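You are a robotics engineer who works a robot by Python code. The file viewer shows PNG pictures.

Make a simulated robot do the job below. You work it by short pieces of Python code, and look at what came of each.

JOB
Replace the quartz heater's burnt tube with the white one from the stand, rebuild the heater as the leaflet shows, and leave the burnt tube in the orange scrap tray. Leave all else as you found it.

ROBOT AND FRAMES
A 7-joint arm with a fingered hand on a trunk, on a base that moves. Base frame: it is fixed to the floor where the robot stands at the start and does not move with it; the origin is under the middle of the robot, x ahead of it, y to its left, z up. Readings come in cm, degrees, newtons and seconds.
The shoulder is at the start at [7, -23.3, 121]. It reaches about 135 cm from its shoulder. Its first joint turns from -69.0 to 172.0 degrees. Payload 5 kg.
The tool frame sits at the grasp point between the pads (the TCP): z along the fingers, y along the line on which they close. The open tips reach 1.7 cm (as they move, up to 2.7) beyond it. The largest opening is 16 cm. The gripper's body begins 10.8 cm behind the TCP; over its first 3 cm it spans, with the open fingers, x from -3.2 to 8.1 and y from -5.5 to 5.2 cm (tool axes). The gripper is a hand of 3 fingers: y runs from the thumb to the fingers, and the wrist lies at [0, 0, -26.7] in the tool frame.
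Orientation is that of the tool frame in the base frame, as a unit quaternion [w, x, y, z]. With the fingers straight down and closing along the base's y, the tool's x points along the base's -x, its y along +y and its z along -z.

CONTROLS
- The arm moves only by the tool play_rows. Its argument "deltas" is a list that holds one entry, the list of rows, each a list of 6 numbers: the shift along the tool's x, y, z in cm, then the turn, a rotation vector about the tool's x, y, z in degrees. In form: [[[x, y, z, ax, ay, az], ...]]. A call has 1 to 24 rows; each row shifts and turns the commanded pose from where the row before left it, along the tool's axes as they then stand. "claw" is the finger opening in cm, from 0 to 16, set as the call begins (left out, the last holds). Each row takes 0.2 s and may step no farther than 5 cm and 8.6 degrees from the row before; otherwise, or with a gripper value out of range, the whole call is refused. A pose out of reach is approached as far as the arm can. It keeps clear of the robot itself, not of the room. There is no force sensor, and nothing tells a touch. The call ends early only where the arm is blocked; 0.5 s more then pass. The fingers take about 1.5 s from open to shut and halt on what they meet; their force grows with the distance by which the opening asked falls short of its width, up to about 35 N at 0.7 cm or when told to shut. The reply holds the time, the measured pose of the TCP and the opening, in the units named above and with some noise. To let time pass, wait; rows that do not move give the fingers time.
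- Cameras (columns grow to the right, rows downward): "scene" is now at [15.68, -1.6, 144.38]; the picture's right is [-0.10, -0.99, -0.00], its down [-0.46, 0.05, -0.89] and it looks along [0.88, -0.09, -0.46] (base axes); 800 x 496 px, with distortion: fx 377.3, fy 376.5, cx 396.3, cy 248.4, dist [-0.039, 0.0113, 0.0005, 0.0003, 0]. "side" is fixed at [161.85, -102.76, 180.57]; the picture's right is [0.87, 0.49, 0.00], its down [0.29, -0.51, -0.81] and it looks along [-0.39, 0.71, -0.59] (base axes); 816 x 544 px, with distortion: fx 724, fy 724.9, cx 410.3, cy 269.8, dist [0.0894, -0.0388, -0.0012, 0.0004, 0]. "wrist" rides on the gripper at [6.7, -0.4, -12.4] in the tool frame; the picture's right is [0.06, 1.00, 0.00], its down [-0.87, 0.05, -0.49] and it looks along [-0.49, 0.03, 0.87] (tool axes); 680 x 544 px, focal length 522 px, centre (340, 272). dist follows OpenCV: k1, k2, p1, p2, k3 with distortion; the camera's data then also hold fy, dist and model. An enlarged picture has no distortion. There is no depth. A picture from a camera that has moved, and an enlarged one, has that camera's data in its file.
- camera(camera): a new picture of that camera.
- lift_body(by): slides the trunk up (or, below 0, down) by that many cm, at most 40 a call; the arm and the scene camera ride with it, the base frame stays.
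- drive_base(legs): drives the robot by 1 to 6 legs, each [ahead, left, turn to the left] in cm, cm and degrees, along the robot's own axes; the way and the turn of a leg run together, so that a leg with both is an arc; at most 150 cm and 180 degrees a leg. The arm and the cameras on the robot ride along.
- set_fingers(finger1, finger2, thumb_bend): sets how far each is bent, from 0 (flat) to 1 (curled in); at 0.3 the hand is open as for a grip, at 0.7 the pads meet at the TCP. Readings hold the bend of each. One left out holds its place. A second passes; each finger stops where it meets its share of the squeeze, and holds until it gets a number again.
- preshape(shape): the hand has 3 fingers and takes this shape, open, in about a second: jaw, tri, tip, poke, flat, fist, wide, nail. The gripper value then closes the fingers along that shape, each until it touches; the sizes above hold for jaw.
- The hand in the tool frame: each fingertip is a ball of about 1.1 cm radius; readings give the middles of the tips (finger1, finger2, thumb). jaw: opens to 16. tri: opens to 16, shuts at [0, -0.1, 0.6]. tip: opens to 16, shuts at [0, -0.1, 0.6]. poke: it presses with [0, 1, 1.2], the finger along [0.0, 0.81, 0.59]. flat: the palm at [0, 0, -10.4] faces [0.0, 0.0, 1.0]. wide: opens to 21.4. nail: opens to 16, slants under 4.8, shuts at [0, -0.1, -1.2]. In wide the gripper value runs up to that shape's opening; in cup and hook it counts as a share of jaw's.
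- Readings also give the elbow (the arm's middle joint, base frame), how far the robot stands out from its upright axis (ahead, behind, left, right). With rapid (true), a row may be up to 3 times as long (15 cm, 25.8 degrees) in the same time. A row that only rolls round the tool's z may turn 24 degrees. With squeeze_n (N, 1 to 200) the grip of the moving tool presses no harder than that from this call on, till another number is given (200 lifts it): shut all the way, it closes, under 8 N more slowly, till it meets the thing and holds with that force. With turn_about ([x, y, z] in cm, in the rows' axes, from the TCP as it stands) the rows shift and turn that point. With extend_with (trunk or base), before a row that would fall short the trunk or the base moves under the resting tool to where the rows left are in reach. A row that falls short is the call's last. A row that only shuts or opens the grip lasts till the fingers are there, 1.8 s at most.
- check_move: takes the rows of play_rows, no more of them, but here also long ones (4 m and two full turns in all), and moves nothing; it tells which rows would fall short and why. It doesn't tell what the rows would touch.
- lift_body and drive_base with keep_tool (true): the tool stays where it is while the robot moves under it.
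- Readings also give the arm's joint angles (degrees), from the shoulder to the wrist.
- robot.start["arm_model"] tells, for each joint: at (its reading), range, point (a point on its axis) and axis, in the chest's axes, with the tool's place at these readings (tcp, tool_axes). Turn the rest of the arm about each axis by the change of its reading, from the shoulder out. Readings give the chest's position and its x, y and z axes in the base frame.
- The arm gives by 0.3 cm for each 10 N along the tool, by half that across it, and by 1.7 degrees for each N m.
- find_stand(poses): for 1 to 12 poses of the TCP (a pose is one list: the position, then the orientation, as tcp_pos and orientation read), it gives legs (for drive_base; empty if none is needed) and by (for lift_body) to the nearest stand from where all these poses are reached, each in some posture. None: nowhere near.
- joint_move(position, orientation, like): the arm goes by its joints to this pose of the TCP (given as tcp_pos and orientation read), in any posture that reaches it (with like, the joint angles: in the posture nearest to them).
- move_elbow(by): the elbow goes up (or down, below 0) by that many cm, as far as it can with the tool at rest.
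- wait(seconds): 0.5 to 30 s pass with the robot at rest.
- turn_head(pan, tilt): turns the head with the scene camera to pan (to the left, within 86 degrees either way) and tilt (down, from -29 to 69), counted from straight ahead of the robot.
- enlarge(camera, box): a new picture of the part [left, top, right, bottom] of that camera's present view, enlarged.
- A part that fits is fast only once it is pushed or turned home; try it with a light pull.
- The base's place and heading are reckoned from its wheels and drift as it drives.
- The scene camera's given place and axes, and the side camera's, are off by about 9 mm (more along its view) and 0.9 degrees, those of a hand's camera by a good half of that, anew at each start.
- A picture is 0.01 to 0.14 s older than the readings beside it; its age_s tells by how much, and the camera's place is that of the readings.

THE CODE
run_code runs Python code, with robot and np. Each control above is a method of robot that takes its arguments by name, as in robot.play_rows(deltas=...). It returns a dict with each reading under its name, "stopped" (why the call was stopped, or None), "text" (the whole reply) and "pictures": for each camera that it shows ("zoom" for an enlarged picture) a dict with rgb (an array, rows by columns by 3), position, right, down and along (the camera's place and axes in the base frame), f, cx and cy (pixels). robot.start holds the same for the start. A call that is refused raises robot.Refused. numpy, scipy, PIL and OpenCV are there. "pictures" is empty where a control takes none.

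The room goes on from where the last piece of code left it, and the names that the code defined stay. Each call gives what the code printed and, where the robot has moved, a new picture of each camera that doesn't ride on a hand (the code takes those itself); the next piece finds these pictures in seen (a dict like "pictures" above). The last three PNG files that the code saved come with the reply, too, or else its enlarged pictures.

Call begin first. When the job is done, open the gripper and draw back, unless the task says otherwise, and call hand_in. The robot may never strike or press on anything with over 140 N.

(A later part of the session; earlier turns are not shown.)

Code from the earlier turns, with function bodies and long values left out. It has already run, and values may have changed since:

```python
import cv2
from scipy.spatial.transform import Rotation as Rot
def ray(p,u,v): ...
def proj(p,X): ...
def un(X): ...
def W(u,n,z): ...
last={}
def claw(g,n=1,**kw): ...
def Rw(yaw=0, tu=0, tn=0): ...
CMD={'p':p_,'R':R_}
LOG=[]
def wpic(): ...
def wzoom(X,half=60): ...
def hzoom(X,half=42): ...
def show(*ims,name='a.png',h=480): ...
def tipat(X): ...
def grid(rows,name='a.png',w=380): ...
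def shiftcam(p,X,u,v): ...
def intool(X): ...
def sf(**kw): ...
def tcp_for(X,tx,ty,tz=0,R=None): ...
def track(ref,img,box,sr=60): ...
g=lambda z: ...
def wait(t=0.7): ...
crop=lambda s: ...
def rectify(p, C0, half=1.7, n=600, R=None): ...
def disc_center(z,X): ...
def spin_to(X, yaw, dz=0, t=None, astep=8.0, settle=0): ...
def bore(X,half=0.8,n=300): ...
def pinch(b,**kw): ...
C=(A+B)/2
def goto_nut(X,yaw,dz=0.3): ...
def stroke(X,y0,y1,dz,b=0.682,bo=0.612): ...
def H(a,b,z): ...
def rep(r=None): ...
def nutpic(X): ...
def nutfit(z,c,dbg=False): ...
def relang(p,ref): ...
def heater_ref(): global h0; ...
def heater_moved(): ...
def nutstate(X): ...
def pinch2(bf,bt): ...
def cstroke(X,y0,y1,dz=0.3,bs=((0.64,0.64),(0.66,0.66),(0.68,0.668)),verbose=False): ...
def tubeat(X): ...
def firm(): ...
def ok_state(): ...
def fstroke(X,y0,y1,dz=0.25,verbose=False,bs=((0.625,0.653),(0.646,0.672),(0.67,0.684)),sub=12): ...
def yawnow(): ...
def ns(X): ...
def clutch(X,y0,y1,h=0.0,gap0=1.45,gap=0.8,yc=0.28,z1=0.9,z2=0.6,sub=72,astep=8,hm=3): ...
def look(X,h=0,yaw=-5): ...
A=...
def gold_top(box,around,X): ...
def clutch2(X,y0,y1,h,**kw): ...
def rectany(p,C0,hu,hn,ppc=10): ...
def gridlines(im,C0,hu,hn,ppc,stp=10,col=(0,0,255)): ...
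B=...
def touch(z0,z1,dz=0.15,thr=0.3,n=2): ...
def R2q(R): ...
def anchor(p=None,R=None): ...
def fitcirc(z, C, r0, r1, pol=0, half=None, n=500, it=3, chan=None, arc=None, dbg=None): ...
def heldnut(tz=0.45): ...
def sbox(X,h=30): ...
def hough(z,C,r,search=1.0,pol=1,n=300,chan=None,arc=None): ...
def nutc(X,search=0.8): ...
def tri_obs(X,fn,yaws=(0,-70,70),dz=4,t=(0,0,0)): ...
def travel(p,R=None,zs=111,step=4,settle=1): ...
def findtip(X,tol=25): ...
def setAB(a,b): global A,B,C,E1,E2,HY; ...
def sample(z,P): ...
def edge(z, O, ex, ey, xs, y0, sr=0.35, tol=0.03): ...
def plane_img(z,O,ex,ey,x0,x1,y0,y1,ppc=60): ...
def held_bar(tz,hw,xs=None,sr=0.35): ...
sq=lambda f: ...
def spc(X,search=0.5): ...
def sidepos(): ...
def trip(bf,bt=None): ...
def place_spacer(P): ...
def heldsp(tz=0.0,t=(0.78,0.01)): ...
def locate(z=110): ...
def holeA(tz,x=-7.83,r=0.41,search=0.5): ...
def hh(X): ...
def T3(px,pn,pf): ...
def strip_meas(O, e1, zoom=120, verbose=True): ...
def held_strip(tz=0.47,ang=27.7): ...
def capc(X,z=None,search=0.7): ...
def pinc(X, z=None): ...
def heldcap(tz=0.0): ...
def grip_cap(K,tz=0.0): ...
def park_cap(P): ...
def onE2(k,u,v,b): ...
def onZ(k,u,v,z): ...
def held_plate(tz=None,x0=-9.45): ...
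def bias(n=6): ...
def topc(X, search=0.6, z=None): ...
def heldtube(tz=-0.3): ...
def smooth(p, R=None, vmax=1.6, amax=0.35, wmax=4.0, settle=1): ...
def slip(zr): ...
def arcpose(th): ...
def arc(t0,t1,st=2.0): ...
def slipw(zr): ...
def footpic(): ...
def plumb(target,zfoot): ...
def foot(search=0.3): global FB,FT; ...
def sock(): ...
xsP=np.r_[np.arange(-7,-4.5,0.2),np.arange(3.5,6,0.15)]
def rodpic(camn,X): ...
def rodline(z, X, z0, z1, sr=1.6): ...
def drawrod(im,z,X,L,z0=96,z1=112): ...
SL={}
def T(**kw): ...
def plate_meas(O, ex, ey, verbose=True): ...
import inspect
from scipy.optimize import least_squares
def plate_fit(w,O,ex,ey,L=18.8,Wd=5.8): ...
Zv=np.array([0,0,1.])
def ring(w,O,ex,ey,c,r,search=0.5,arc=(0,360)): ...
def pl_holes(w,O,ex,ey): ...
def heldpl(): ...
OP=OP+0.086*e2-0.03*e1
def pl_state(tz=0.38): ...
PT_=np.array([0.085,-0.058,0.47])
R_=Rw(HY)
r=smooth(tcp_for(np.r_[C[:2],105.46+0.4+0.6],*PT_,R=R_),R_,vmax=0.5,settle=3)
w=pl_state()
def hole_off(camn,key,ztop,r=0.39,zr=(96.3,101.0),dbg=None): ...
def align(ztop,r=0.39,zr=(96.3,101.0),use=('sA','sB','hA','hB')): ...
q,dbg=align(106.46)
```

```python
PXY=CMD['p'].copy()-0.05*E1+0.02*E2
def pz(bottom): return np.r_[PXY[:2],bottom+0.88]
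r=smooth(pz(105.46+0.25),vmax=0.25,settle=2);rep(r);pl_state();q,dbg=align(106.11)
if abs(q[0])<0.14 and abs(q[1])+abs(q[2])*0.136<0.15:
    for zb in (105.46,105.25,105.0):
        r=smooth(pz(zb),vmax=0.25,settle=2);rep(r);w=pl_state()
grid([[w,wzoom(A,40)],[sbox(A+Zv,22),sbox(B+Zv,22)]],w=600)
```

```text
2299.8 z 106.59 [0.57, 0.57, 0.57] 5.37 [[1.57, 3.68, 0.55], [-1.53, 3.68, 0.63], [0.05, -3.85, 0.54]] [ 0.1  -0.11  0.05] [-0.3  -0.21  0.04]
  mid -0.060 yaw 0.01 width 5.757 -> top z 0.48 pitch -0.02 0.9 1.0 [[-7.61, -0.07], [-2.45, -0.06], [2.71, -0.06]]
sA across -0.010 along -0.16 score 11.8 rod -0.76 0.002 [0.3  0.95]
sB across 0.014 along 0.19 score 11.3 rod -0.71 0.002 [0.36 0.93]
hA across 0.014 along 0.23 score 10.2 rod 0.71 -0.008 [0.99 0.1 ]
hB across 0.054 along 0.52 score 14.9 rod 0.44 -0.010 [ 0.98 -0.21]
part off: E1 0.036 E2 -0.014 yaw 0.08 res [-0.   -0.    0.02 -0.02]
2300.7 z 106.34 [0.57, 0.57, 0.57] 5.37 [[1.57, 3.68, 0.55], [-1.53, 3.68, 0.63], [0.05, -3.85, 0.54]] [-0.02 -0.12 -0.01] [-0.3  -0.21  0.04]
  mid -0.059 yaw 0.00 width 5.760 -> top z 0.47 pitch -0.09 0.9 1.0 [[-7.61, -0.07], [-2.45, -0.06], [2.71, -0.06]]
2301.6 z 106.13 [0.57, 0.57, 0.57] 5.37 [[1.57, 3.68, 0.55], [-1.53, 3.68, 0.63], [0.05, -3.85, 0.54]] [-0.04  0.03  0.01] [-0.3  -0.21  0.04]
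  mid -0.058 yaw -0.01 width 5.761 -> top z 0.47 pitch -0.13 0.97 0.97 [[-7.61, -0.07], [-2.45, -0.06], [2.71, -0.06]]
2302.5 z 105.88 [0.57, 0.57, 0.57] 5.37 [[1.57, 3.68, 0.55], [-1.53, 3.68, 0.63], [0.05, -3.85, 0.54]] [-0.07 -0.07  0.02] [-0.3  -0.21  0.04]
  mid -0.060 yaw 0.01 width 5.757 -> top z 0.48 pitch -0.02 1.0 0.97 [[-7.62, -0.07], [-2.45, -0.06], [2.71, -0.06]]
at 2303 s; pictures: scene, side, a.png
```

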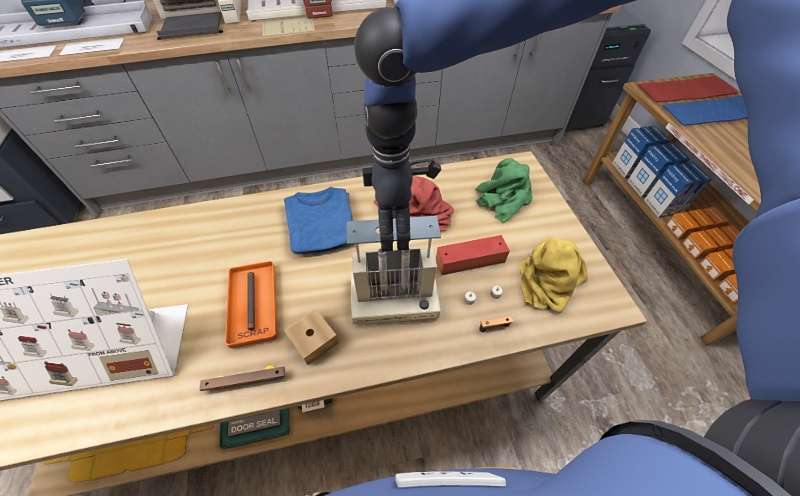

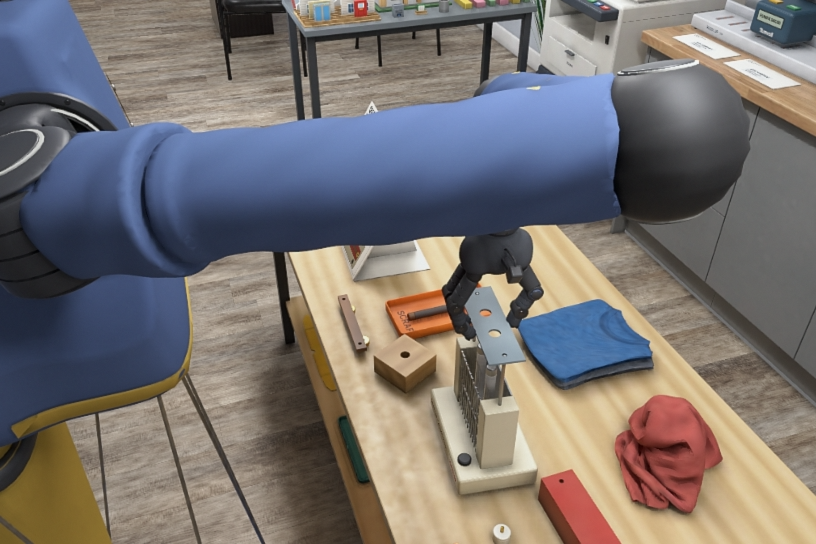

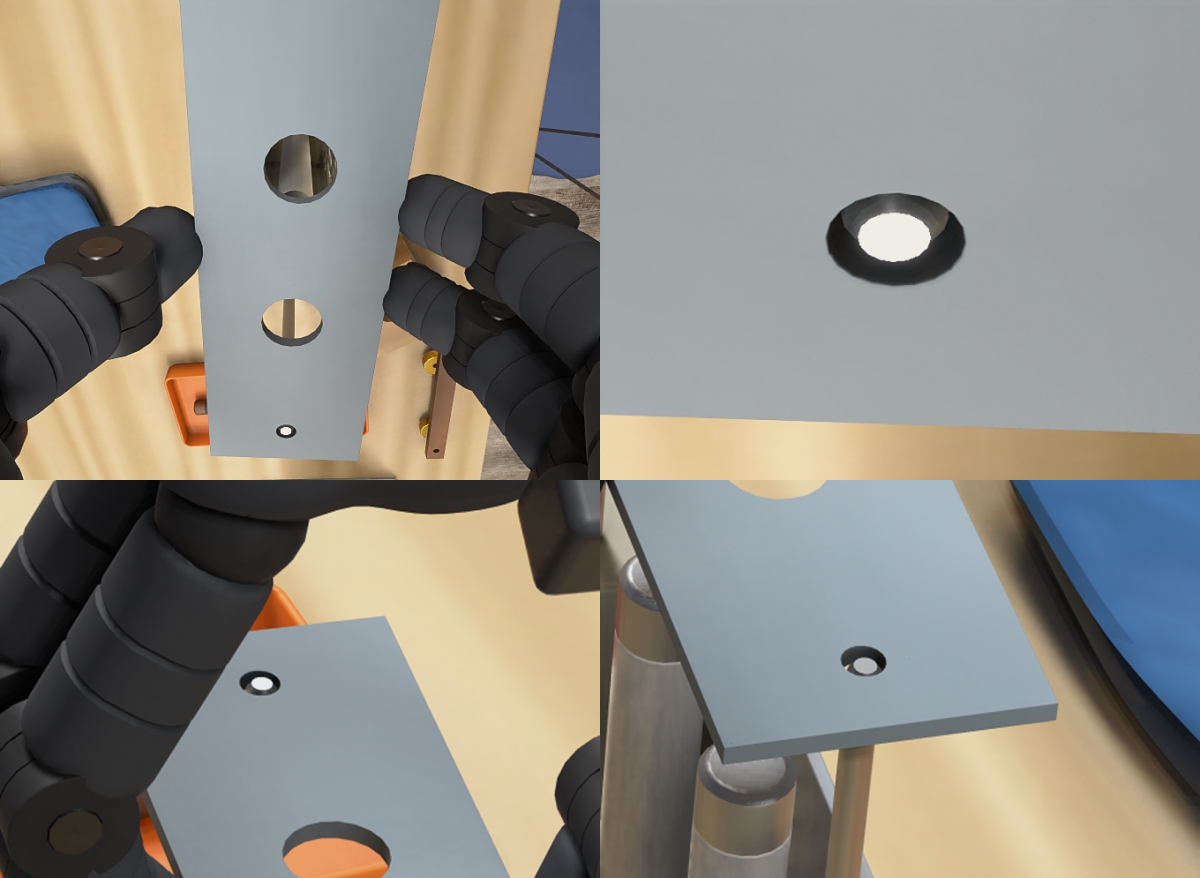

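```python
def pl_state(tz=0.38):
    w=wpic();R=CMD['R'];O=CMD['p']+tz*R[:,2]
    a,b=edge(w,O,R[:,0],R[:,1],xsP,2.9,0.35),edge(w,O,R[:,0],R[:,1],xsP,-2.9,0.35)
    e=edge(w,O,R[:,1],R[:,0],np.r_[np.arange(-2.6,-0.7,0.1),np.arange(0.7,2.6,0.1)],-9.3,0.5)
    wd=a[0]-b[0];zt=(12.4+tz)*5.8/wd-12.4
    pitch=np.degrees(np.radians(a[1]-b[1])/5.8*(12.4+tz));er=un(LOG[-1][:3])
    print('z %.2f mid %.3f yaw %.2f top z %.2f pitch %.2f end %.2f'%(CMD['p'][2],(a[0]+b[0])/2,(a[1]+b[1])/2,zt,pitch,e[0]),a[2],b[2],er);last['pl']=(zt,pitch,e[0]);return w
pl_state();e0=last['pl'][2]
for zb in np.arange(104.5,98.5,-0.59):
    r=smooth(pz(zb),vmax=0.35,settle=1);w=pl_state()
    if abs(last['pl'][0]-0.48)>0.12 or abs(last['pl'][2]-e0)>0.25: print('STOP');break
grid([[w,wzoom(H(-2.62,0,98.6),70)],[sbox(A-5*Zv,30),sbox(B-5*Zv,30)]],w=600)
```

```text
z 105.88 mid -0.060 yaw 0.01 top z 0.47 pitch -0.02 end -9.20 1.0 0.97 [-0.07 -0.07  0.02]
z 105.38 mid -0.059 yaw 0.00 top z 0.47 pitch -0.09 end -9.20 0.97 0.93 [ 0.06 -0.11 -0.06]
z 104.79 mid -0.066 yaw 0.03 top z 0.45 pitch -0.26 end -9.30 0.9 0.97 [-0.04  0.08  0.1 ]
z 104.20 mid 0.218 yaw 0.04 top z -0.10 pitch -0.18 end -10.30 1.0 1.0 [-0.06  0.07  0.03]
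STOP
at 2306 s; pictures: scene, side, a.png
```

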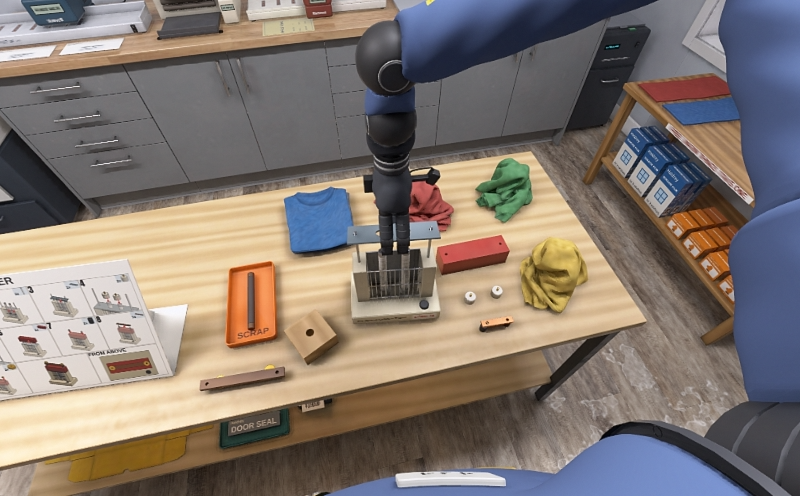

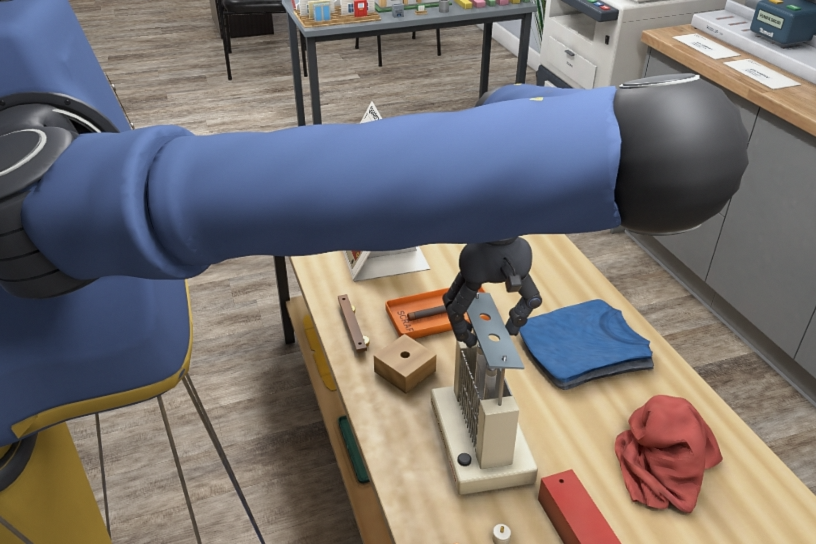

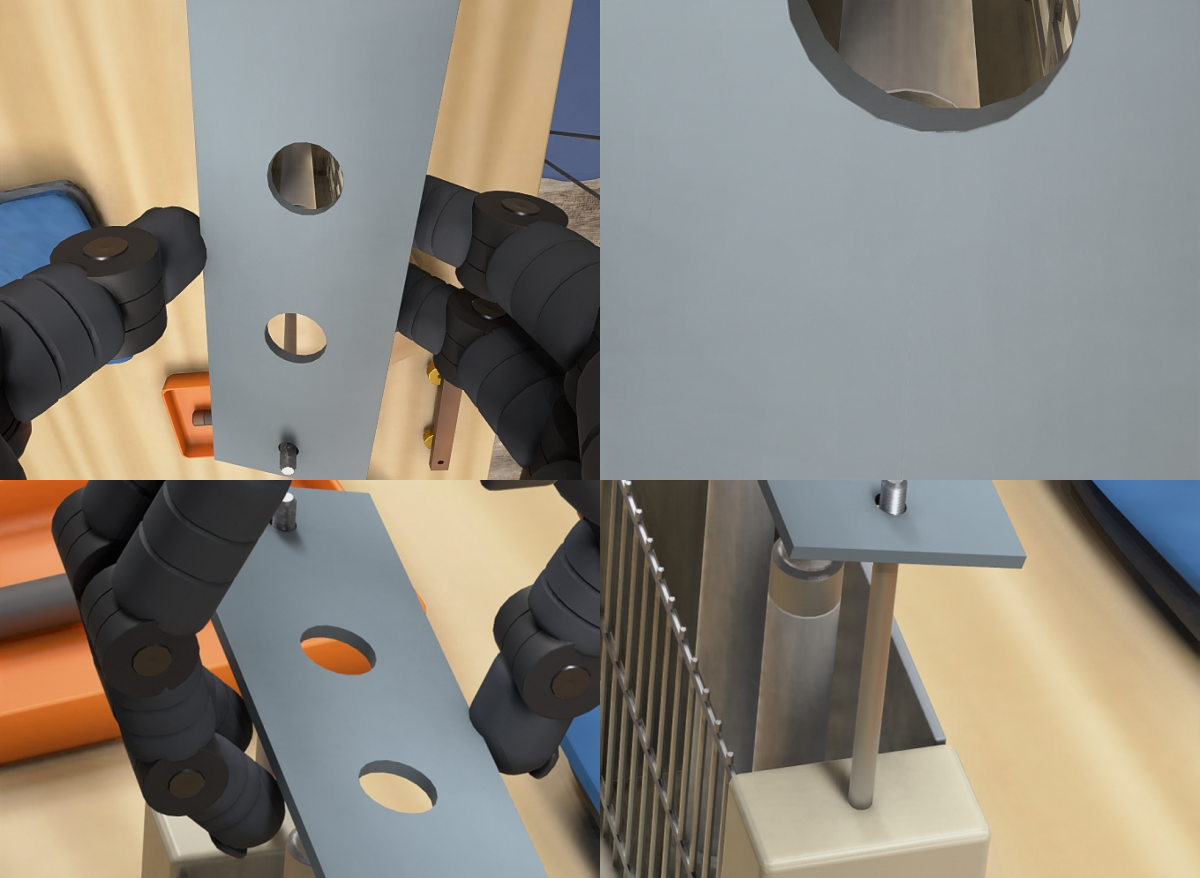

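```python
rep()
w=wpic();R=CMD['R']
# pose of the plate from its long edges, its left end and the holes
def pl_pose(w,q0=(0.08,0.0,-0.1,-11,0,0),verbose=True):
    R=CMD['R'];q=np.array(q0,float)
    for it in range(3):
        Rq=R@Rot.from_rotvec(np.radians(q[3:])).as_matrix();O=CMD['p']+R@q[:3];x,y=Rq[:,0],Rq[:,1];obs=[]
        sr=0.4 if it==0 else 0.15
        for y0 in (2.9,-2.9):
            e=edge(w,O,x,y,xsP,y0,sr)
            for xx in (-6,5): obs.append((proj(w,O+xx*x+(e[0]+np.tan(np.radians(e[1]))*xx)*y),'y',y0))
        for xx in (-2.61,2.61):
            c,sc=ring(w,O,x,y,(xx,0),0.97,sr);uv=proj(w,O+c[0]*x+c[1]*y);obs.append((uv,'x',xx));obs.append((uv,'y',0))
        e=edge(w,O,y,x,np.r_[np.arange(-2.6,-0.7,0.1),np.arange(0.7,2.6,0.1)],-9.4,sr)
        if np.isfinite(e[0]):
            for yy in (-2,0.5): obs.append((proj(w,O+yy*y+(e[0]+np.tan(np.radians(e[1]))*yy)*x),'x',-9.4))
        def f(q):
            Rq=R@Rot.from_rotvec(np.radians(q[3:])).as_matrix();O=CMD['p']+R@q[:3];o=[]
            for uv,ax,val in obs:
                uv=np.ravel(uv);p0,d=ray(w,uv[0],uv[1]);X=p0+d*((O-p0)@Rq[:,2])/(d@Rq[:,2]);o.append((X-O)@Rq[:,0 if ax=='x' else 1]-val)
            return np.array(o)
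        s=least_squares(f,q,loss='soft_l1',f_scale=0.03);q=s.x
    if verbose: print('plate in tool',np.round(q,2),'rms %.3f'%np.sqrt(np.mean(s.fun**2)),'world',hh(CMD['p']+R@q[:3]))
    return q
q=pl_pose(w)
grid([[hzoom(H(0,0,104),45),sbox(H(0,0,104),45)]],w=900)
```

```text
2306.0 z 104.20 [0.58, 0.58, 0.57] 4.98 [[1.51, 3.36, 0.64], [-1.52, 3.4, 0.63], [-0.03, -3.81, 0.45]] [-0.06  0.07  0.03] [-0.3  -0.21  0.04]
plate in tool [  0.08  -0.03  -0.24 -13.21  -0.29  -0.  ] rms 0.007 world [ -0.05  -0.01 104.44]
at 2306 s; pictures: a.png
```

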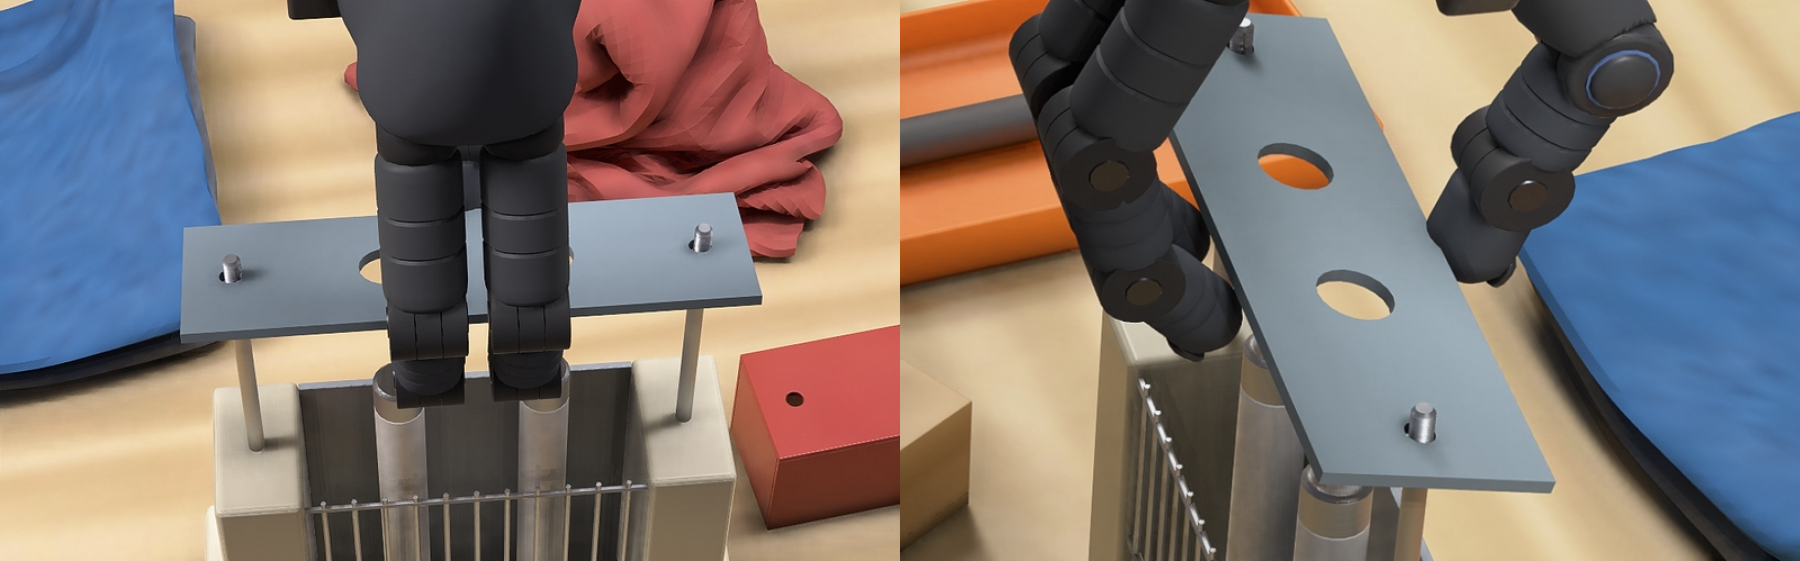

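```python
sf(finger1=0.586,finger2=0.586,thumb_bend=0.574)
q=pl_pose(wpic(),q)
def place_plate(q,c,roll_world=0.0,yaw=None,vmax=0.3,wmax=1.5,settle=2):
    # put the middle of the plate's top at c, with the given roll about its long axis
    Rq=Rot.from_rotvec(np.radians(q[3:])).as_matrix()
    Rd=Rw(HY if yaw is None else yaw)@Rot.from_euler('x',roll_world,degrees=True).as_matrix()@Rq.T
    return smooth(c-Rd@q[:3],Rd,vmax=vmax,wmax=wmax,settle=settle)
OFF=np.array([0.05,0.0])
r=place_plate(q,H(OFF[0],OFF[1],104.65),-10);rep(r);q=pl_pose(wpic(),q)
r=place_plate(q,H(OFF[0],OFF[1],104.65),-6);rep(r);q=pl_pose(wpic(),q)
grid([[hzoom(H(0,0,104),45),sbox(H(0,0,104),45)]],w=900)
```

```text
{'finger1': 0.586, 'finger2': 0.586, 'thumb_bend': 0.574} 2307.4 [0.58, 0.58, 0.57] [[1.54, 3.47, 0.6], [-1.51, 3.51, 0.58], [-0.03, -3.81, 0.45]] err [-0.06  0.09  0.02]
plate in tool [  0.08   0.06  -0.21 -10.99  -0.3   -0.02] rms 0.007 world [ -0.05  -0.1  104.41]
2308.8 z 104.44 [0.58, 0.58, 0.57] 5.87 [[1.49, 3.4, 0.58], [-1.44, 3.32, 0.56], [-0.03, -3.81, 0.45]] [ 0.07  0.09 -0.19] [-0.11  0.09  0.13]
plate in tool [ 0.06  0.12 -0.13 -9.79 -0.36  0.04] rms 0.007 world [  0.03  -0.06 104.57]
2310.2 z 104.52 [0.58, 0.58, 0.57] 5.92 [[1.49, 3.4, 0.58], [-1.51, 3.48, 0.64], [-0.03, -3.81, 0.45]] [-0.15  0.04  0.06] [-0.06 -0.03  0.19]
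plate in tool [  0.04   0.16   0.02 -14.41  -0.35   0.08] rms 0.005 world [  0.04  -0.02 104.49]
at 2310 s; pictures: scene, side, a.png
```

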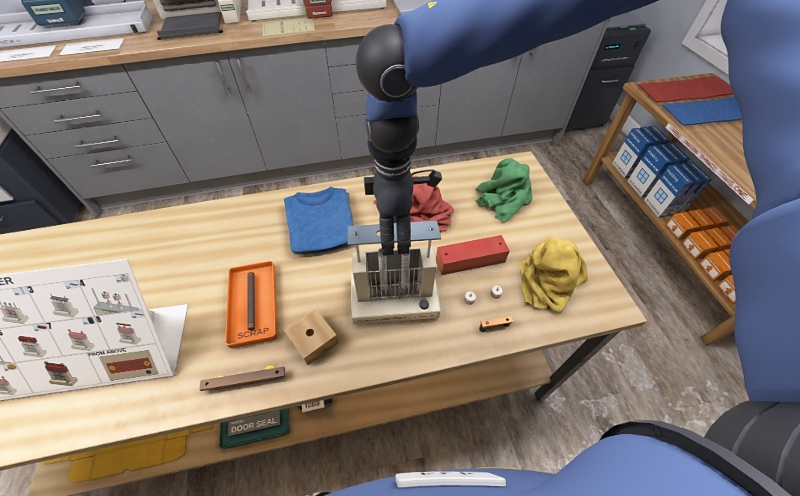

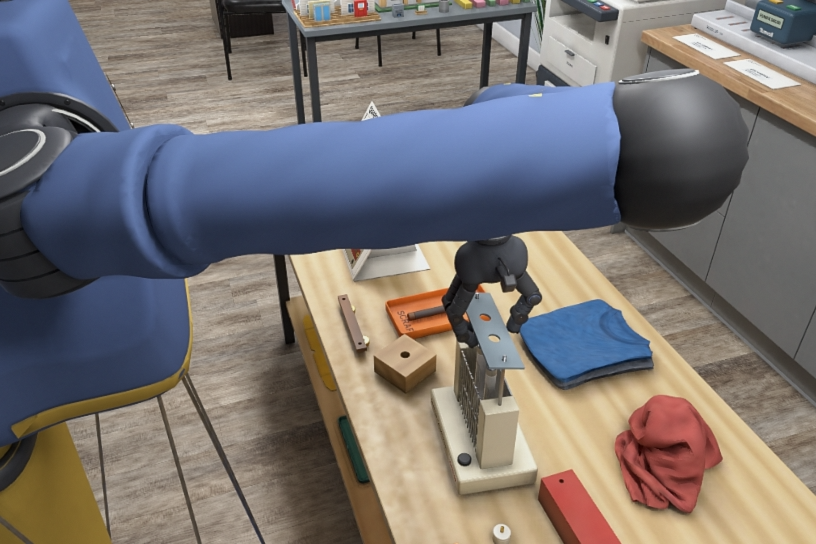

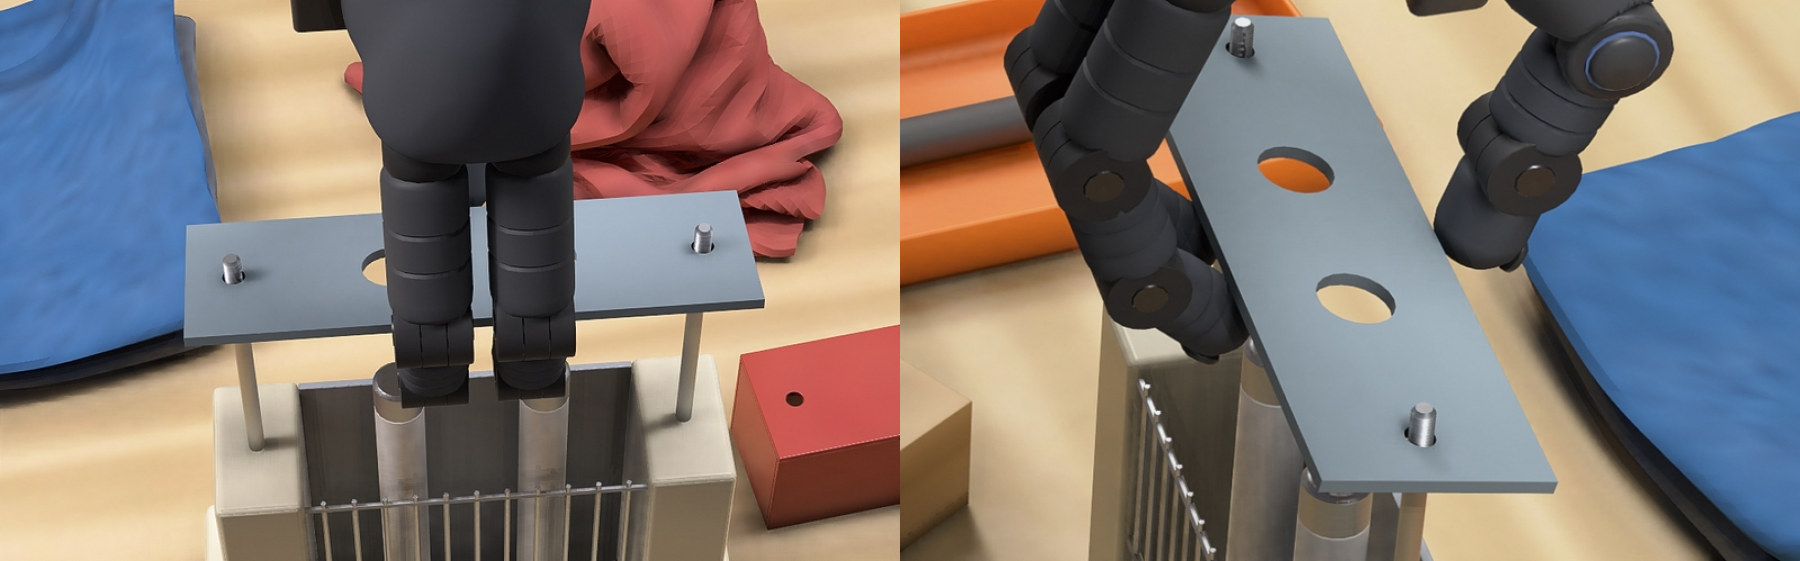

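```python
def pl_world(q):
    Rq=CMD['R']@Rot.from_rotvec(np.radians(q[3:])).as_matrix();O=CMD['p']+CMD['R']@q[:3]
    roll=np.degrees(np.arcsin(-Rq[2,1]));return O,Rq,roll
def q_from(O,Rq): return np.r_[intool(O),np.degrees(Rot.from_matrix(CMD['R'].T@Rq).as_rotvec())]
def pl_upd():
    global q,PO,PR
    q=pl_pose(wpic(),q_from(PO,PR));PO,PR,roll=pl_world(q)
    print('   world roll %.1f'%roll,'tips vs plate',[np.round(PR.T@(CMD['p']+CMD['R']@np.array(t)-PO),2).tolist() for t in last['r']['fingertips']])
PO,PR,roll=pl_world(q);print(roll)
sf(thumb_bend=0.55);pl_upd()
piv=PO+PR@np.array([0,2.9,0.4])
def roll_about(piv,ang,**kw):
    Rr=Rot.from_rotvec(np.radians(ang)*E1).as_matrix()
    return smooth(piv+Rr@(CMD['p']-piv),Rr@CMD['R'],**kw)
for k in range(3):
    r=roll_about(piv,-5,vmax=0.3,wmax=1.5,settle=2);rep(r);pl_upd()
grid([[hzoom(H(0,0,104),45),sbox(H(0,0,104),45)]],w=900)
```

```text
-10.621141584693275
{'thumb_bend': 0.55} 2311.0 [0.58, 0.58, 0.55] [[1.49, 3.4, 0.58], [-1.51, 3.48, 0.64], [0.04, -4.16, 0.46]] err [-0.15  0.04  0.06]
plate in tool [  0.04   0.16   0.02 -14.26  -0.35   0.06] rms 0.006 world [  0.04  -0.02 104.49]
   world roll -10.5 tips vs plate [[1.45, 3.01, 1.33], [-1.54, 3.07, 1.43], [-0.01, -4.29, -0.64]]
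2313.1 z 104.26 [0.58, 0.58, 0.55] 6.26 [[1.49, 3.4, 0.58], [-1.54, 3.58, 0.63], [0.04, -4.16, 0.46]] [-0.17  0.01  0.01] [0.02 0.28 0.06]
plate in tool [-0.06  0.17  0.68 -3.33 -3.71  0.46] rms 0.079 world [ -0.06  -0.07 103.58]
   world roll -4.6 tips vs plate [[1.57, 3.22, -0.02], [-1.45, 3.42, 0.24], [0.04, -4.31, -0.48]]
2315.2 z 103.99 [0.58, 0.58, 0.55] 6.29 [[1.54, 3.36, 0.71], [-1.54, 3.58, 0.63], [0.04, -4.16, 0.46]] [-0.02  0.06 -0.02] [ 0.19 -0.09  0.21]
plate in tool [-0.04  0.23  0.4   1.68  1.28 -0.19] rms 0.070 world [ -0.05  -0.2  103.62]
   world roll -4.5 tips vs plate [[1.56, 3.15, 0.25], [-1.52, 3.35, 0.1], [0.09, -4.38, 0.19]]
2316.9 z 103.73 [0.58, 0.58, 0.55] 6.39 [[1.4, 3.47, 0.58], [-1.54, 3.58, 0.63], [0.04, -4.16, 0.46]] [-0.05  0.04 -0.1 ] [0.03 0.16 0.14]
plate in tool [ 0.02  0.04 -0.15 -7.21 -0.15  0.21] rms 0.006 world [  0.01  -0.01 103.89]
   world roll -18.4 tips vs plate [[1.4, 3.31, 1.15], [-1.54, 3.42, 1.22], [0.01, -4.24, 0.08]]
at 2317 s; pictures: scene, side, a.png
```

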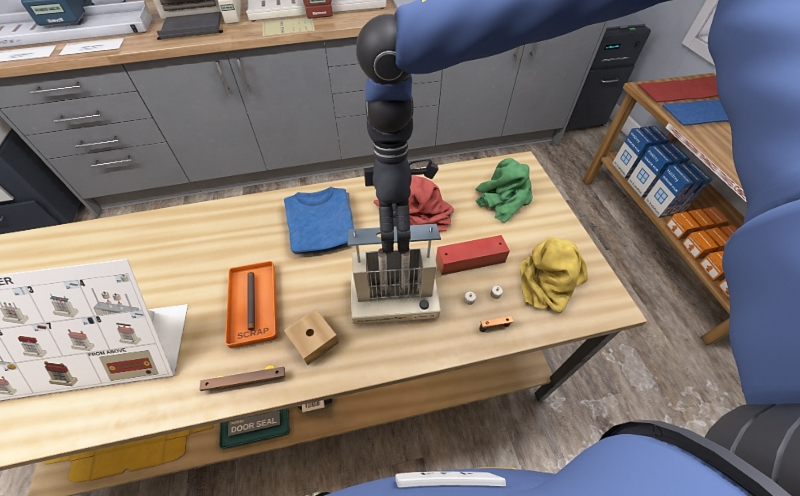

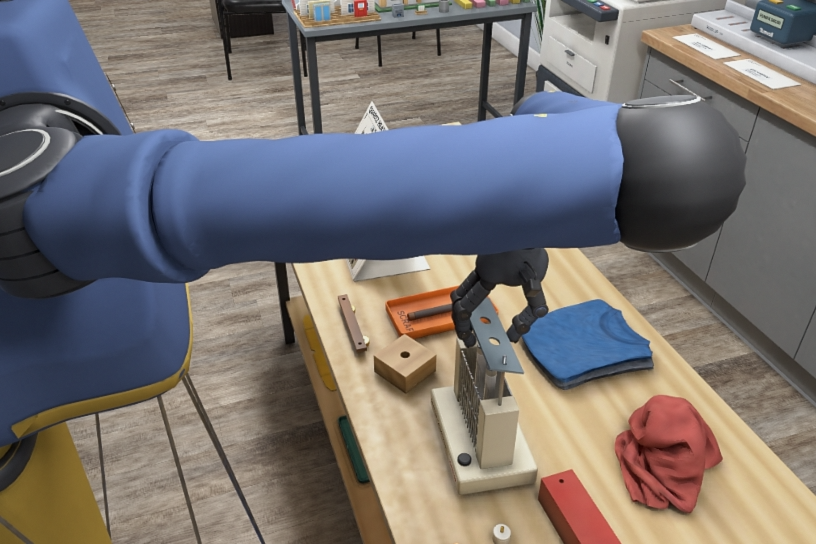

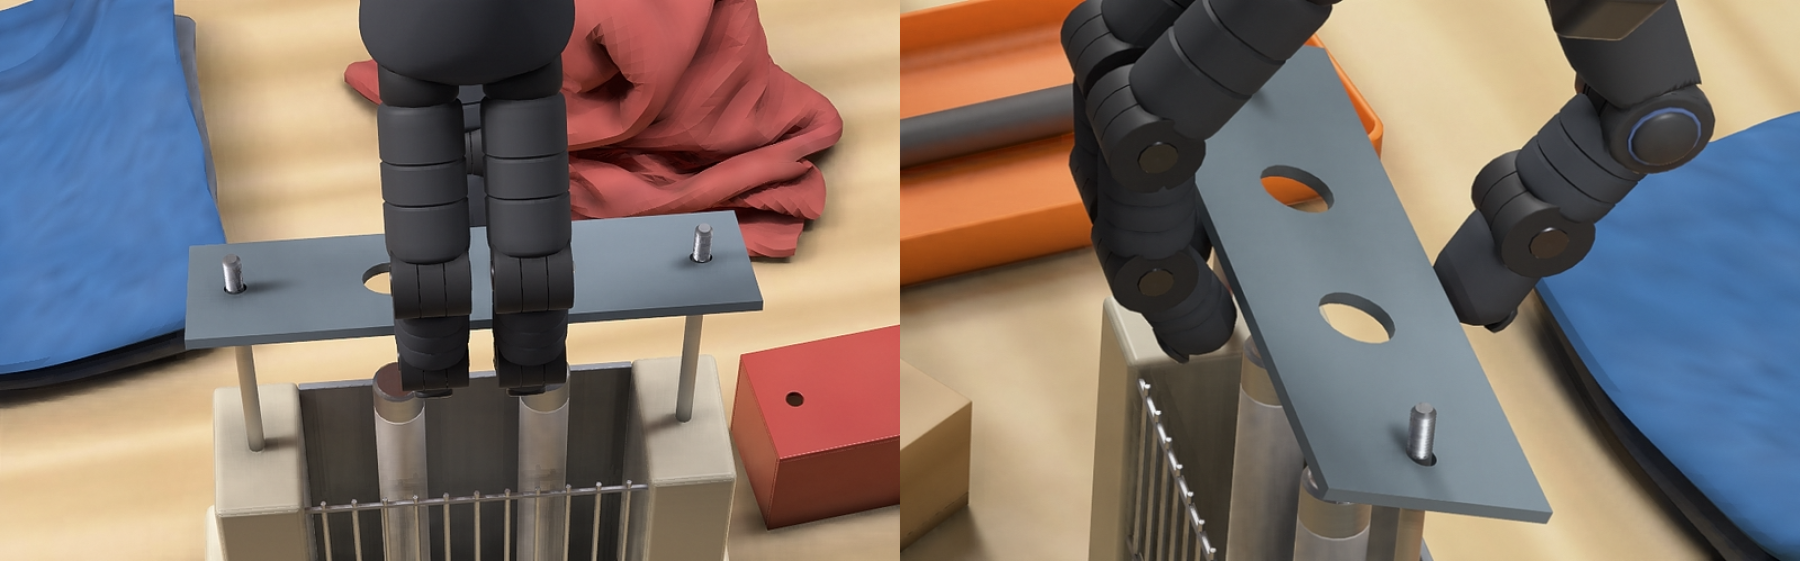

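```python
def pl_upd():
    global q,PO,PR
    w=wpic();best=None
    for dr,dz in ((0,0),(-5,0.25),(5,-0.25),(5,0.25),(-5,-0.25),(0,0.5),(0,-0.5)):
        q0=q_from(PO,PR);q0[3]+=dr;q0[2]+=dz
        try: qq=pl_pose(w,q0,False)
        except Exception as e: continue
        rm=last['rms']
        if best is None or rm<best[0]: best=(rm,qq)
        if rm<0.012: break
    q=best[1];PO,PR,roll=pl_world(q)
    print('plate in tool',np.round(q,2),'rms %.3f'%best[0],'at',hh(PO),'roll %.1f'%roll,'tips',[np.round(PR.T@(CMD['p']+CMD['R']@np.array(t)-PO),2).tolist() for t in last['r']['fingertips']]);return w
src=inspect.getsource(pl_pose).replace("    if verbose:","    last['rms']=np.sqrt(np.mean(s.fun**2))\n    if verbose:");exec(src)
piv=CMD['p']+CMD['R']@np.array([0,3.5,0.6])
for k in range(2):
    r=roll_about(piv,-5.5,vmax=0.3,wmax=1.5,settle=2);pl_upd()
rep()
grid([[hzoom(H(0,0,104),45),sbox(H(0,0,104),45)]],w=900)
```

```text
plate in tool [-0.02  0.02 -0.34 -2.36  0.31  0.44] rms 0.006 at [ -0.03   0.05 103.72] roll -19.1 tips [[1.5, 3.31, 1.12], [-1.43, 3.43, 1.14], [0.02, -4.21, 0.63]]
plate in tool [-0.02  0.12 -0.66  2.69  0.29  0.52] rms 0.003 at [ -0.03   0.06 103.71] roll -19.5 tips [[1.51, 3.23, 1.37], [-1.43, 3.49, 1.12], [0.01, -4.22, 1.32]]
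2321.0 z 103.06 [0.58, 0.58, 0.55] 6.15 [[1.47, 3.29, 0.85], [-1.47, 3.54, 0.63], [0.04, -4.16, 0.46]] [-0.05  0.1  -0.04] [0.07 0.02 0.26]
at 2321 s; pictures: scene, side, a.png
```

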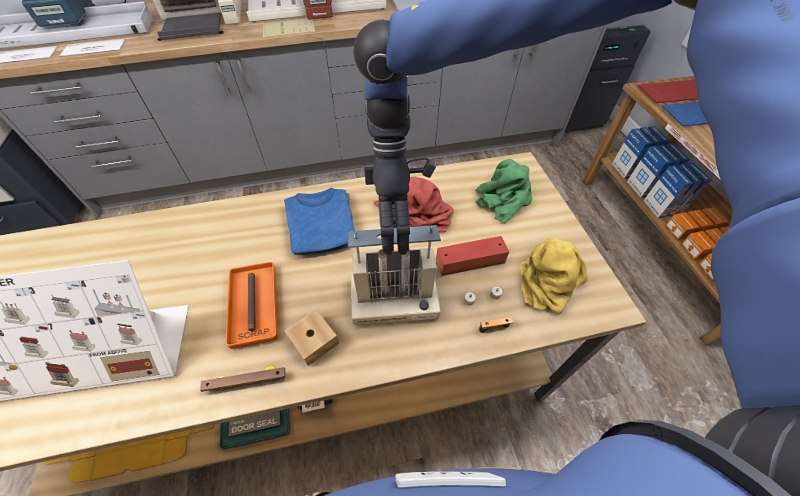

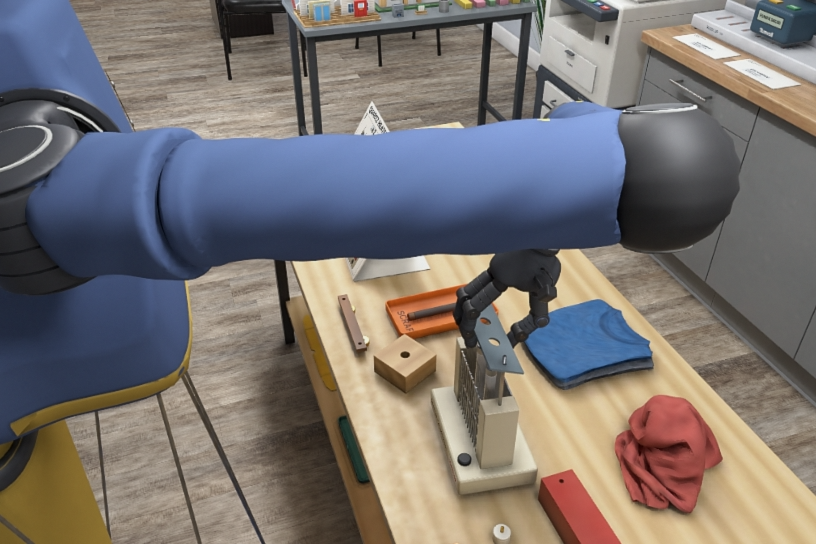

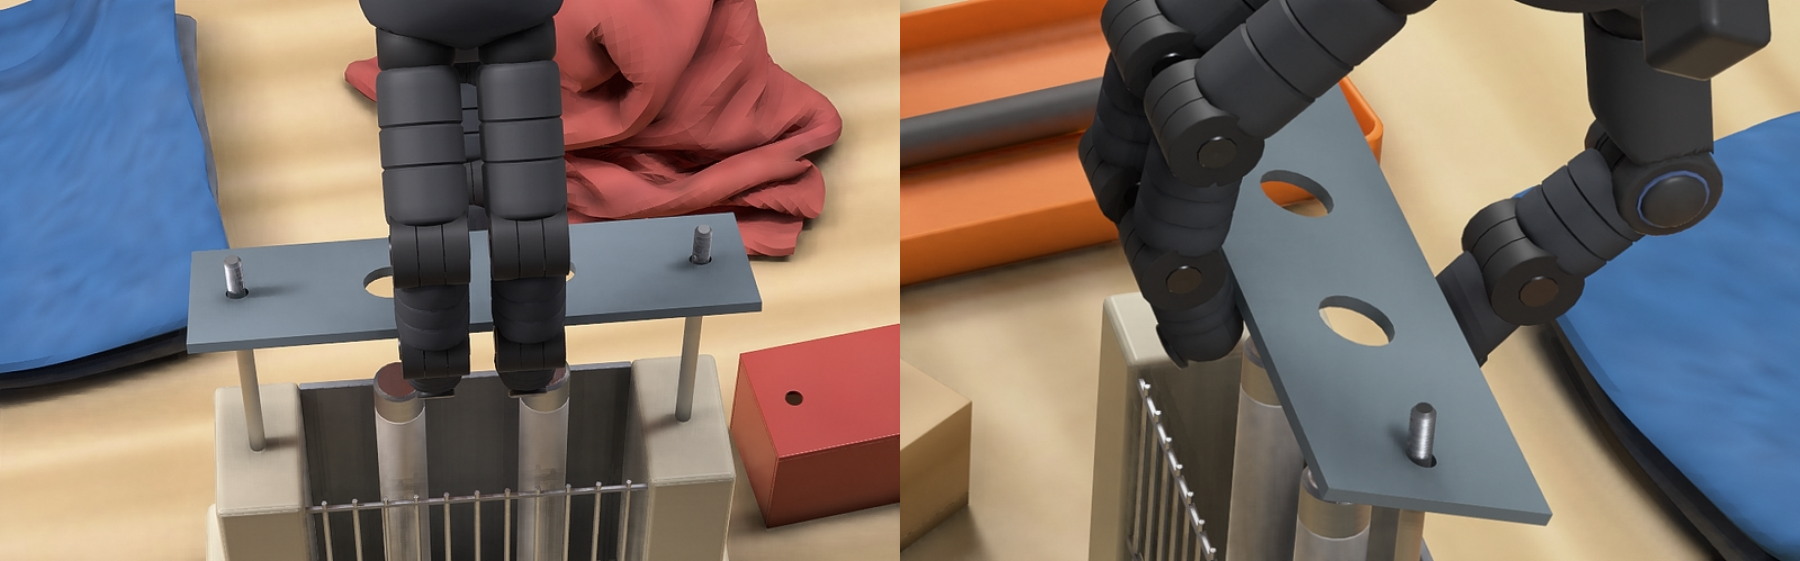

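```python
sf(thumb_bend=0.57);pl_upd()
sf(thumb_bend=0.588);pl_upd()
piv=np.r_[C[:2],PO[2]-0.2]
for k in range(4):
    r=roll_about(piv,5.0,vmax=0.3,wmax=1.5,settle=1)
    PR=Rot.from_rotvec(np.radians(4.)*E1).as_matrix()@PR;pl_upd()
rep()
grid([[hzoom(H(0,0,104),45),sbox(H(0,0,104),45)]],w=900)
```

```text
{'thumb_bend': 0.57} 2322.3 [0.58, 0.58, 0.56] [[1.45, 3.55, 0.51], [-1.47, 3.54, 0.63], [0.04, -4.02, 0.57]] err [-0.04  0.16 -0.08]
plate in tool [  0.89   0.16  -1.26 -10.12 -11.92  -4.52] rms 0.017 at [  0.88   0.25 104.28] roll -31.7 tips [[0.72, 3.09, 2.21], [-2.11, 2.78, 2.9], [-0.2, -4.48, 1.17]]
{'thumb_bend': 0.588} 2323.6 [0.58, 0.58, 0.51] [[1.45, 3.55, 0.51], [-1.47, 3.54, 0.63], [0.02, -4.22, 0.26]] err [-0.06  0.09 -0.02]
plate in tool [  1.51   0.    -1.92   3.2  -12.04  -2.79] rms 0.031 at [  1.49   0.65 104.84] roll -18.7 tips [[0.25, 3.68, 2.21], [-2.57, 3.56, 2.94], [-0.77, -4.14, 2.65]]
plate in tool [  1.3    0.17  -1.31  -1.46 -10.8   -4.16] rms 0.029 at [  1.28   0.29 104.36] roll -18.2 tips [[0.25, 3.35, 1.87], [-2.58, 3.12, 2.53], [-0.69, -4.41, 2.15]]
plate in tool [  0.71   0.24  -0.55 -12.3  -10.92  -3.5 ] rms 0.030 at [  0.7    0.08 103.66] roll -24.1 tips [[0.8, 3.07, 1.6], [-2.04, 2.8, 2.25], [-0.28, -4.47, 0.48]]
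plate in tool [  0.07   0.37  -0.22  -8.9  -16.58  -3.48] rms 0.047 at [  0.06  -0.01 103.35] roll -15.5 tips [[1.41, 3.14, 0.82], [-1.35, 2.87, 1.74], [0.37, -4.46, 0.25]]
plate in tool [ -0.11   0.63  -0.12 -21.47 -13.58  -4.86] rms 0.032 at [ -0.12  -0.16 103.27] roll -22.9 tips [[1.55, 2.68, 1.32], [-1.25, 2.27, 2.05], [0.49, -4.59, -0.94]]
2330.0 z 103.12 [0.58, 0.58, 0.6] 6.13 [[1.45, 3.55, 0.51], [-1.47, 3.54, 0.63], [-0.01, -4.0, 0.77]] [ 0.03 -0.11  0.02] [-0.08  0.16 -0.2 ]
at 2330 s; pictures: scene, side, a.png
```

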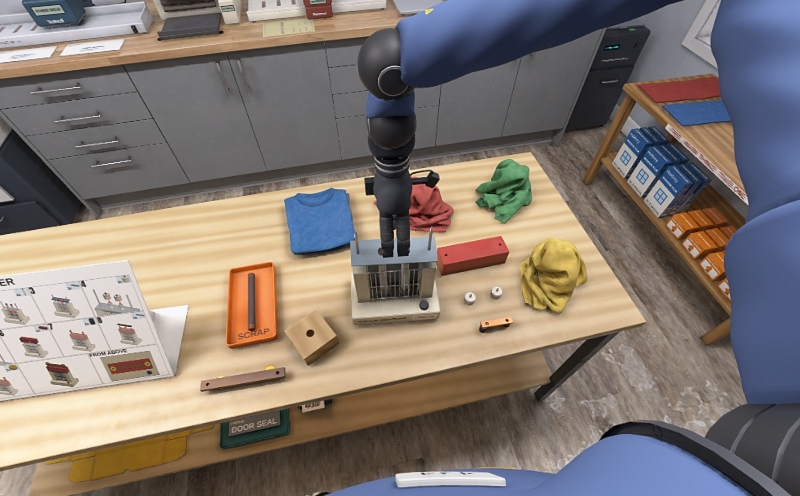

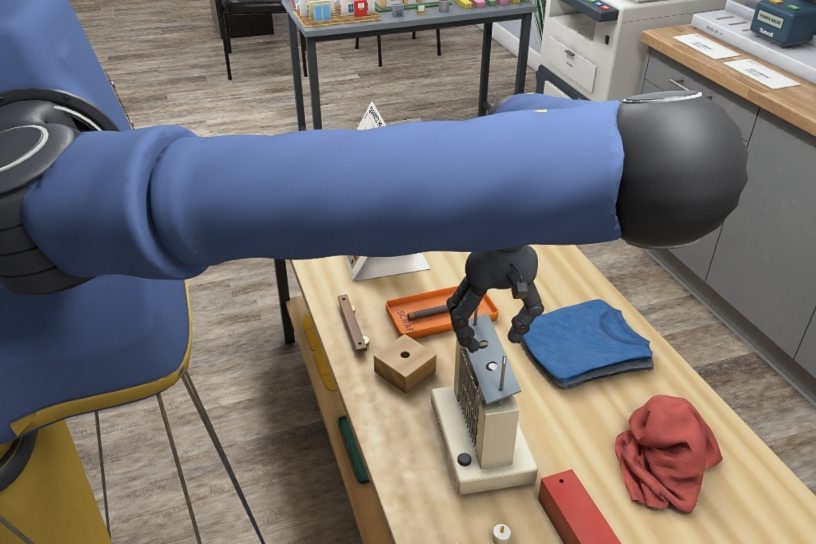

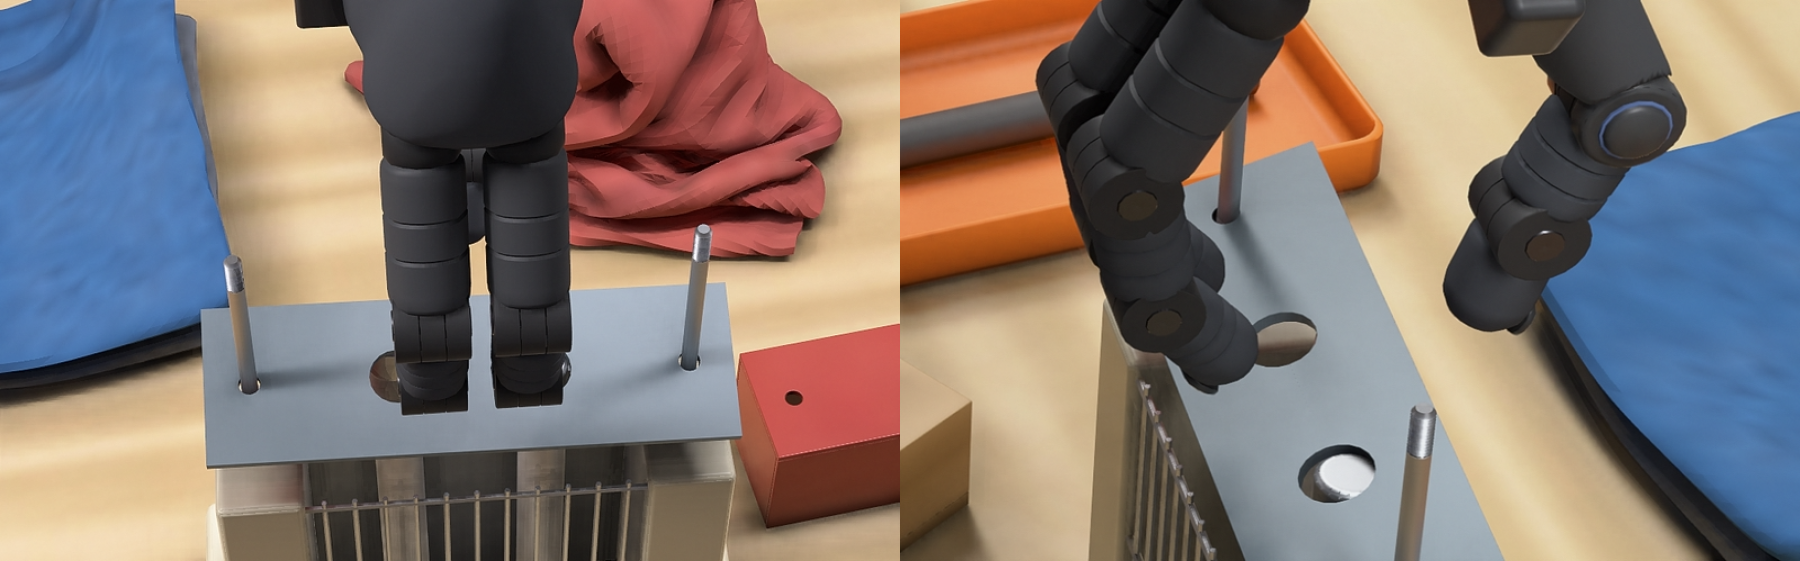

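```python
r=claw(8.0,5);rep(r)
r=smooth(H(0,0,104),Rw(HY),vmax=0.6,settle=2);rep(r)
w=wpic()
print(heater_moved())
grid([[w,wzoom(H(0,0,98.4),110)],[hzoom(H(0,0,94),55),sbox(H(0,0,96),55)]],w=800)
```

```text
2331.6 z 103.12 [0.5, 0.5, 0.5] 7.96 [[1.48, 4.99, 0.53], [-1.54, 5.03, 0.57], [0.01, -5.26, 0.56]] [ 0.02 -0.12  0.03] [-0.08  0.16 -0.2 ]
2332.9 z 104.00 [0.5, 0.5, 0.5] 7.96 [[1.48, 4.99, 0.53], [-1.54, 5.03, 0.57], [0.01, -5.26, 0.56]] [-0.02 -0.03  0.06] [-0.3  -0.21  0.14]
0
at 2333 s; pictures: scene, side, a.png
```

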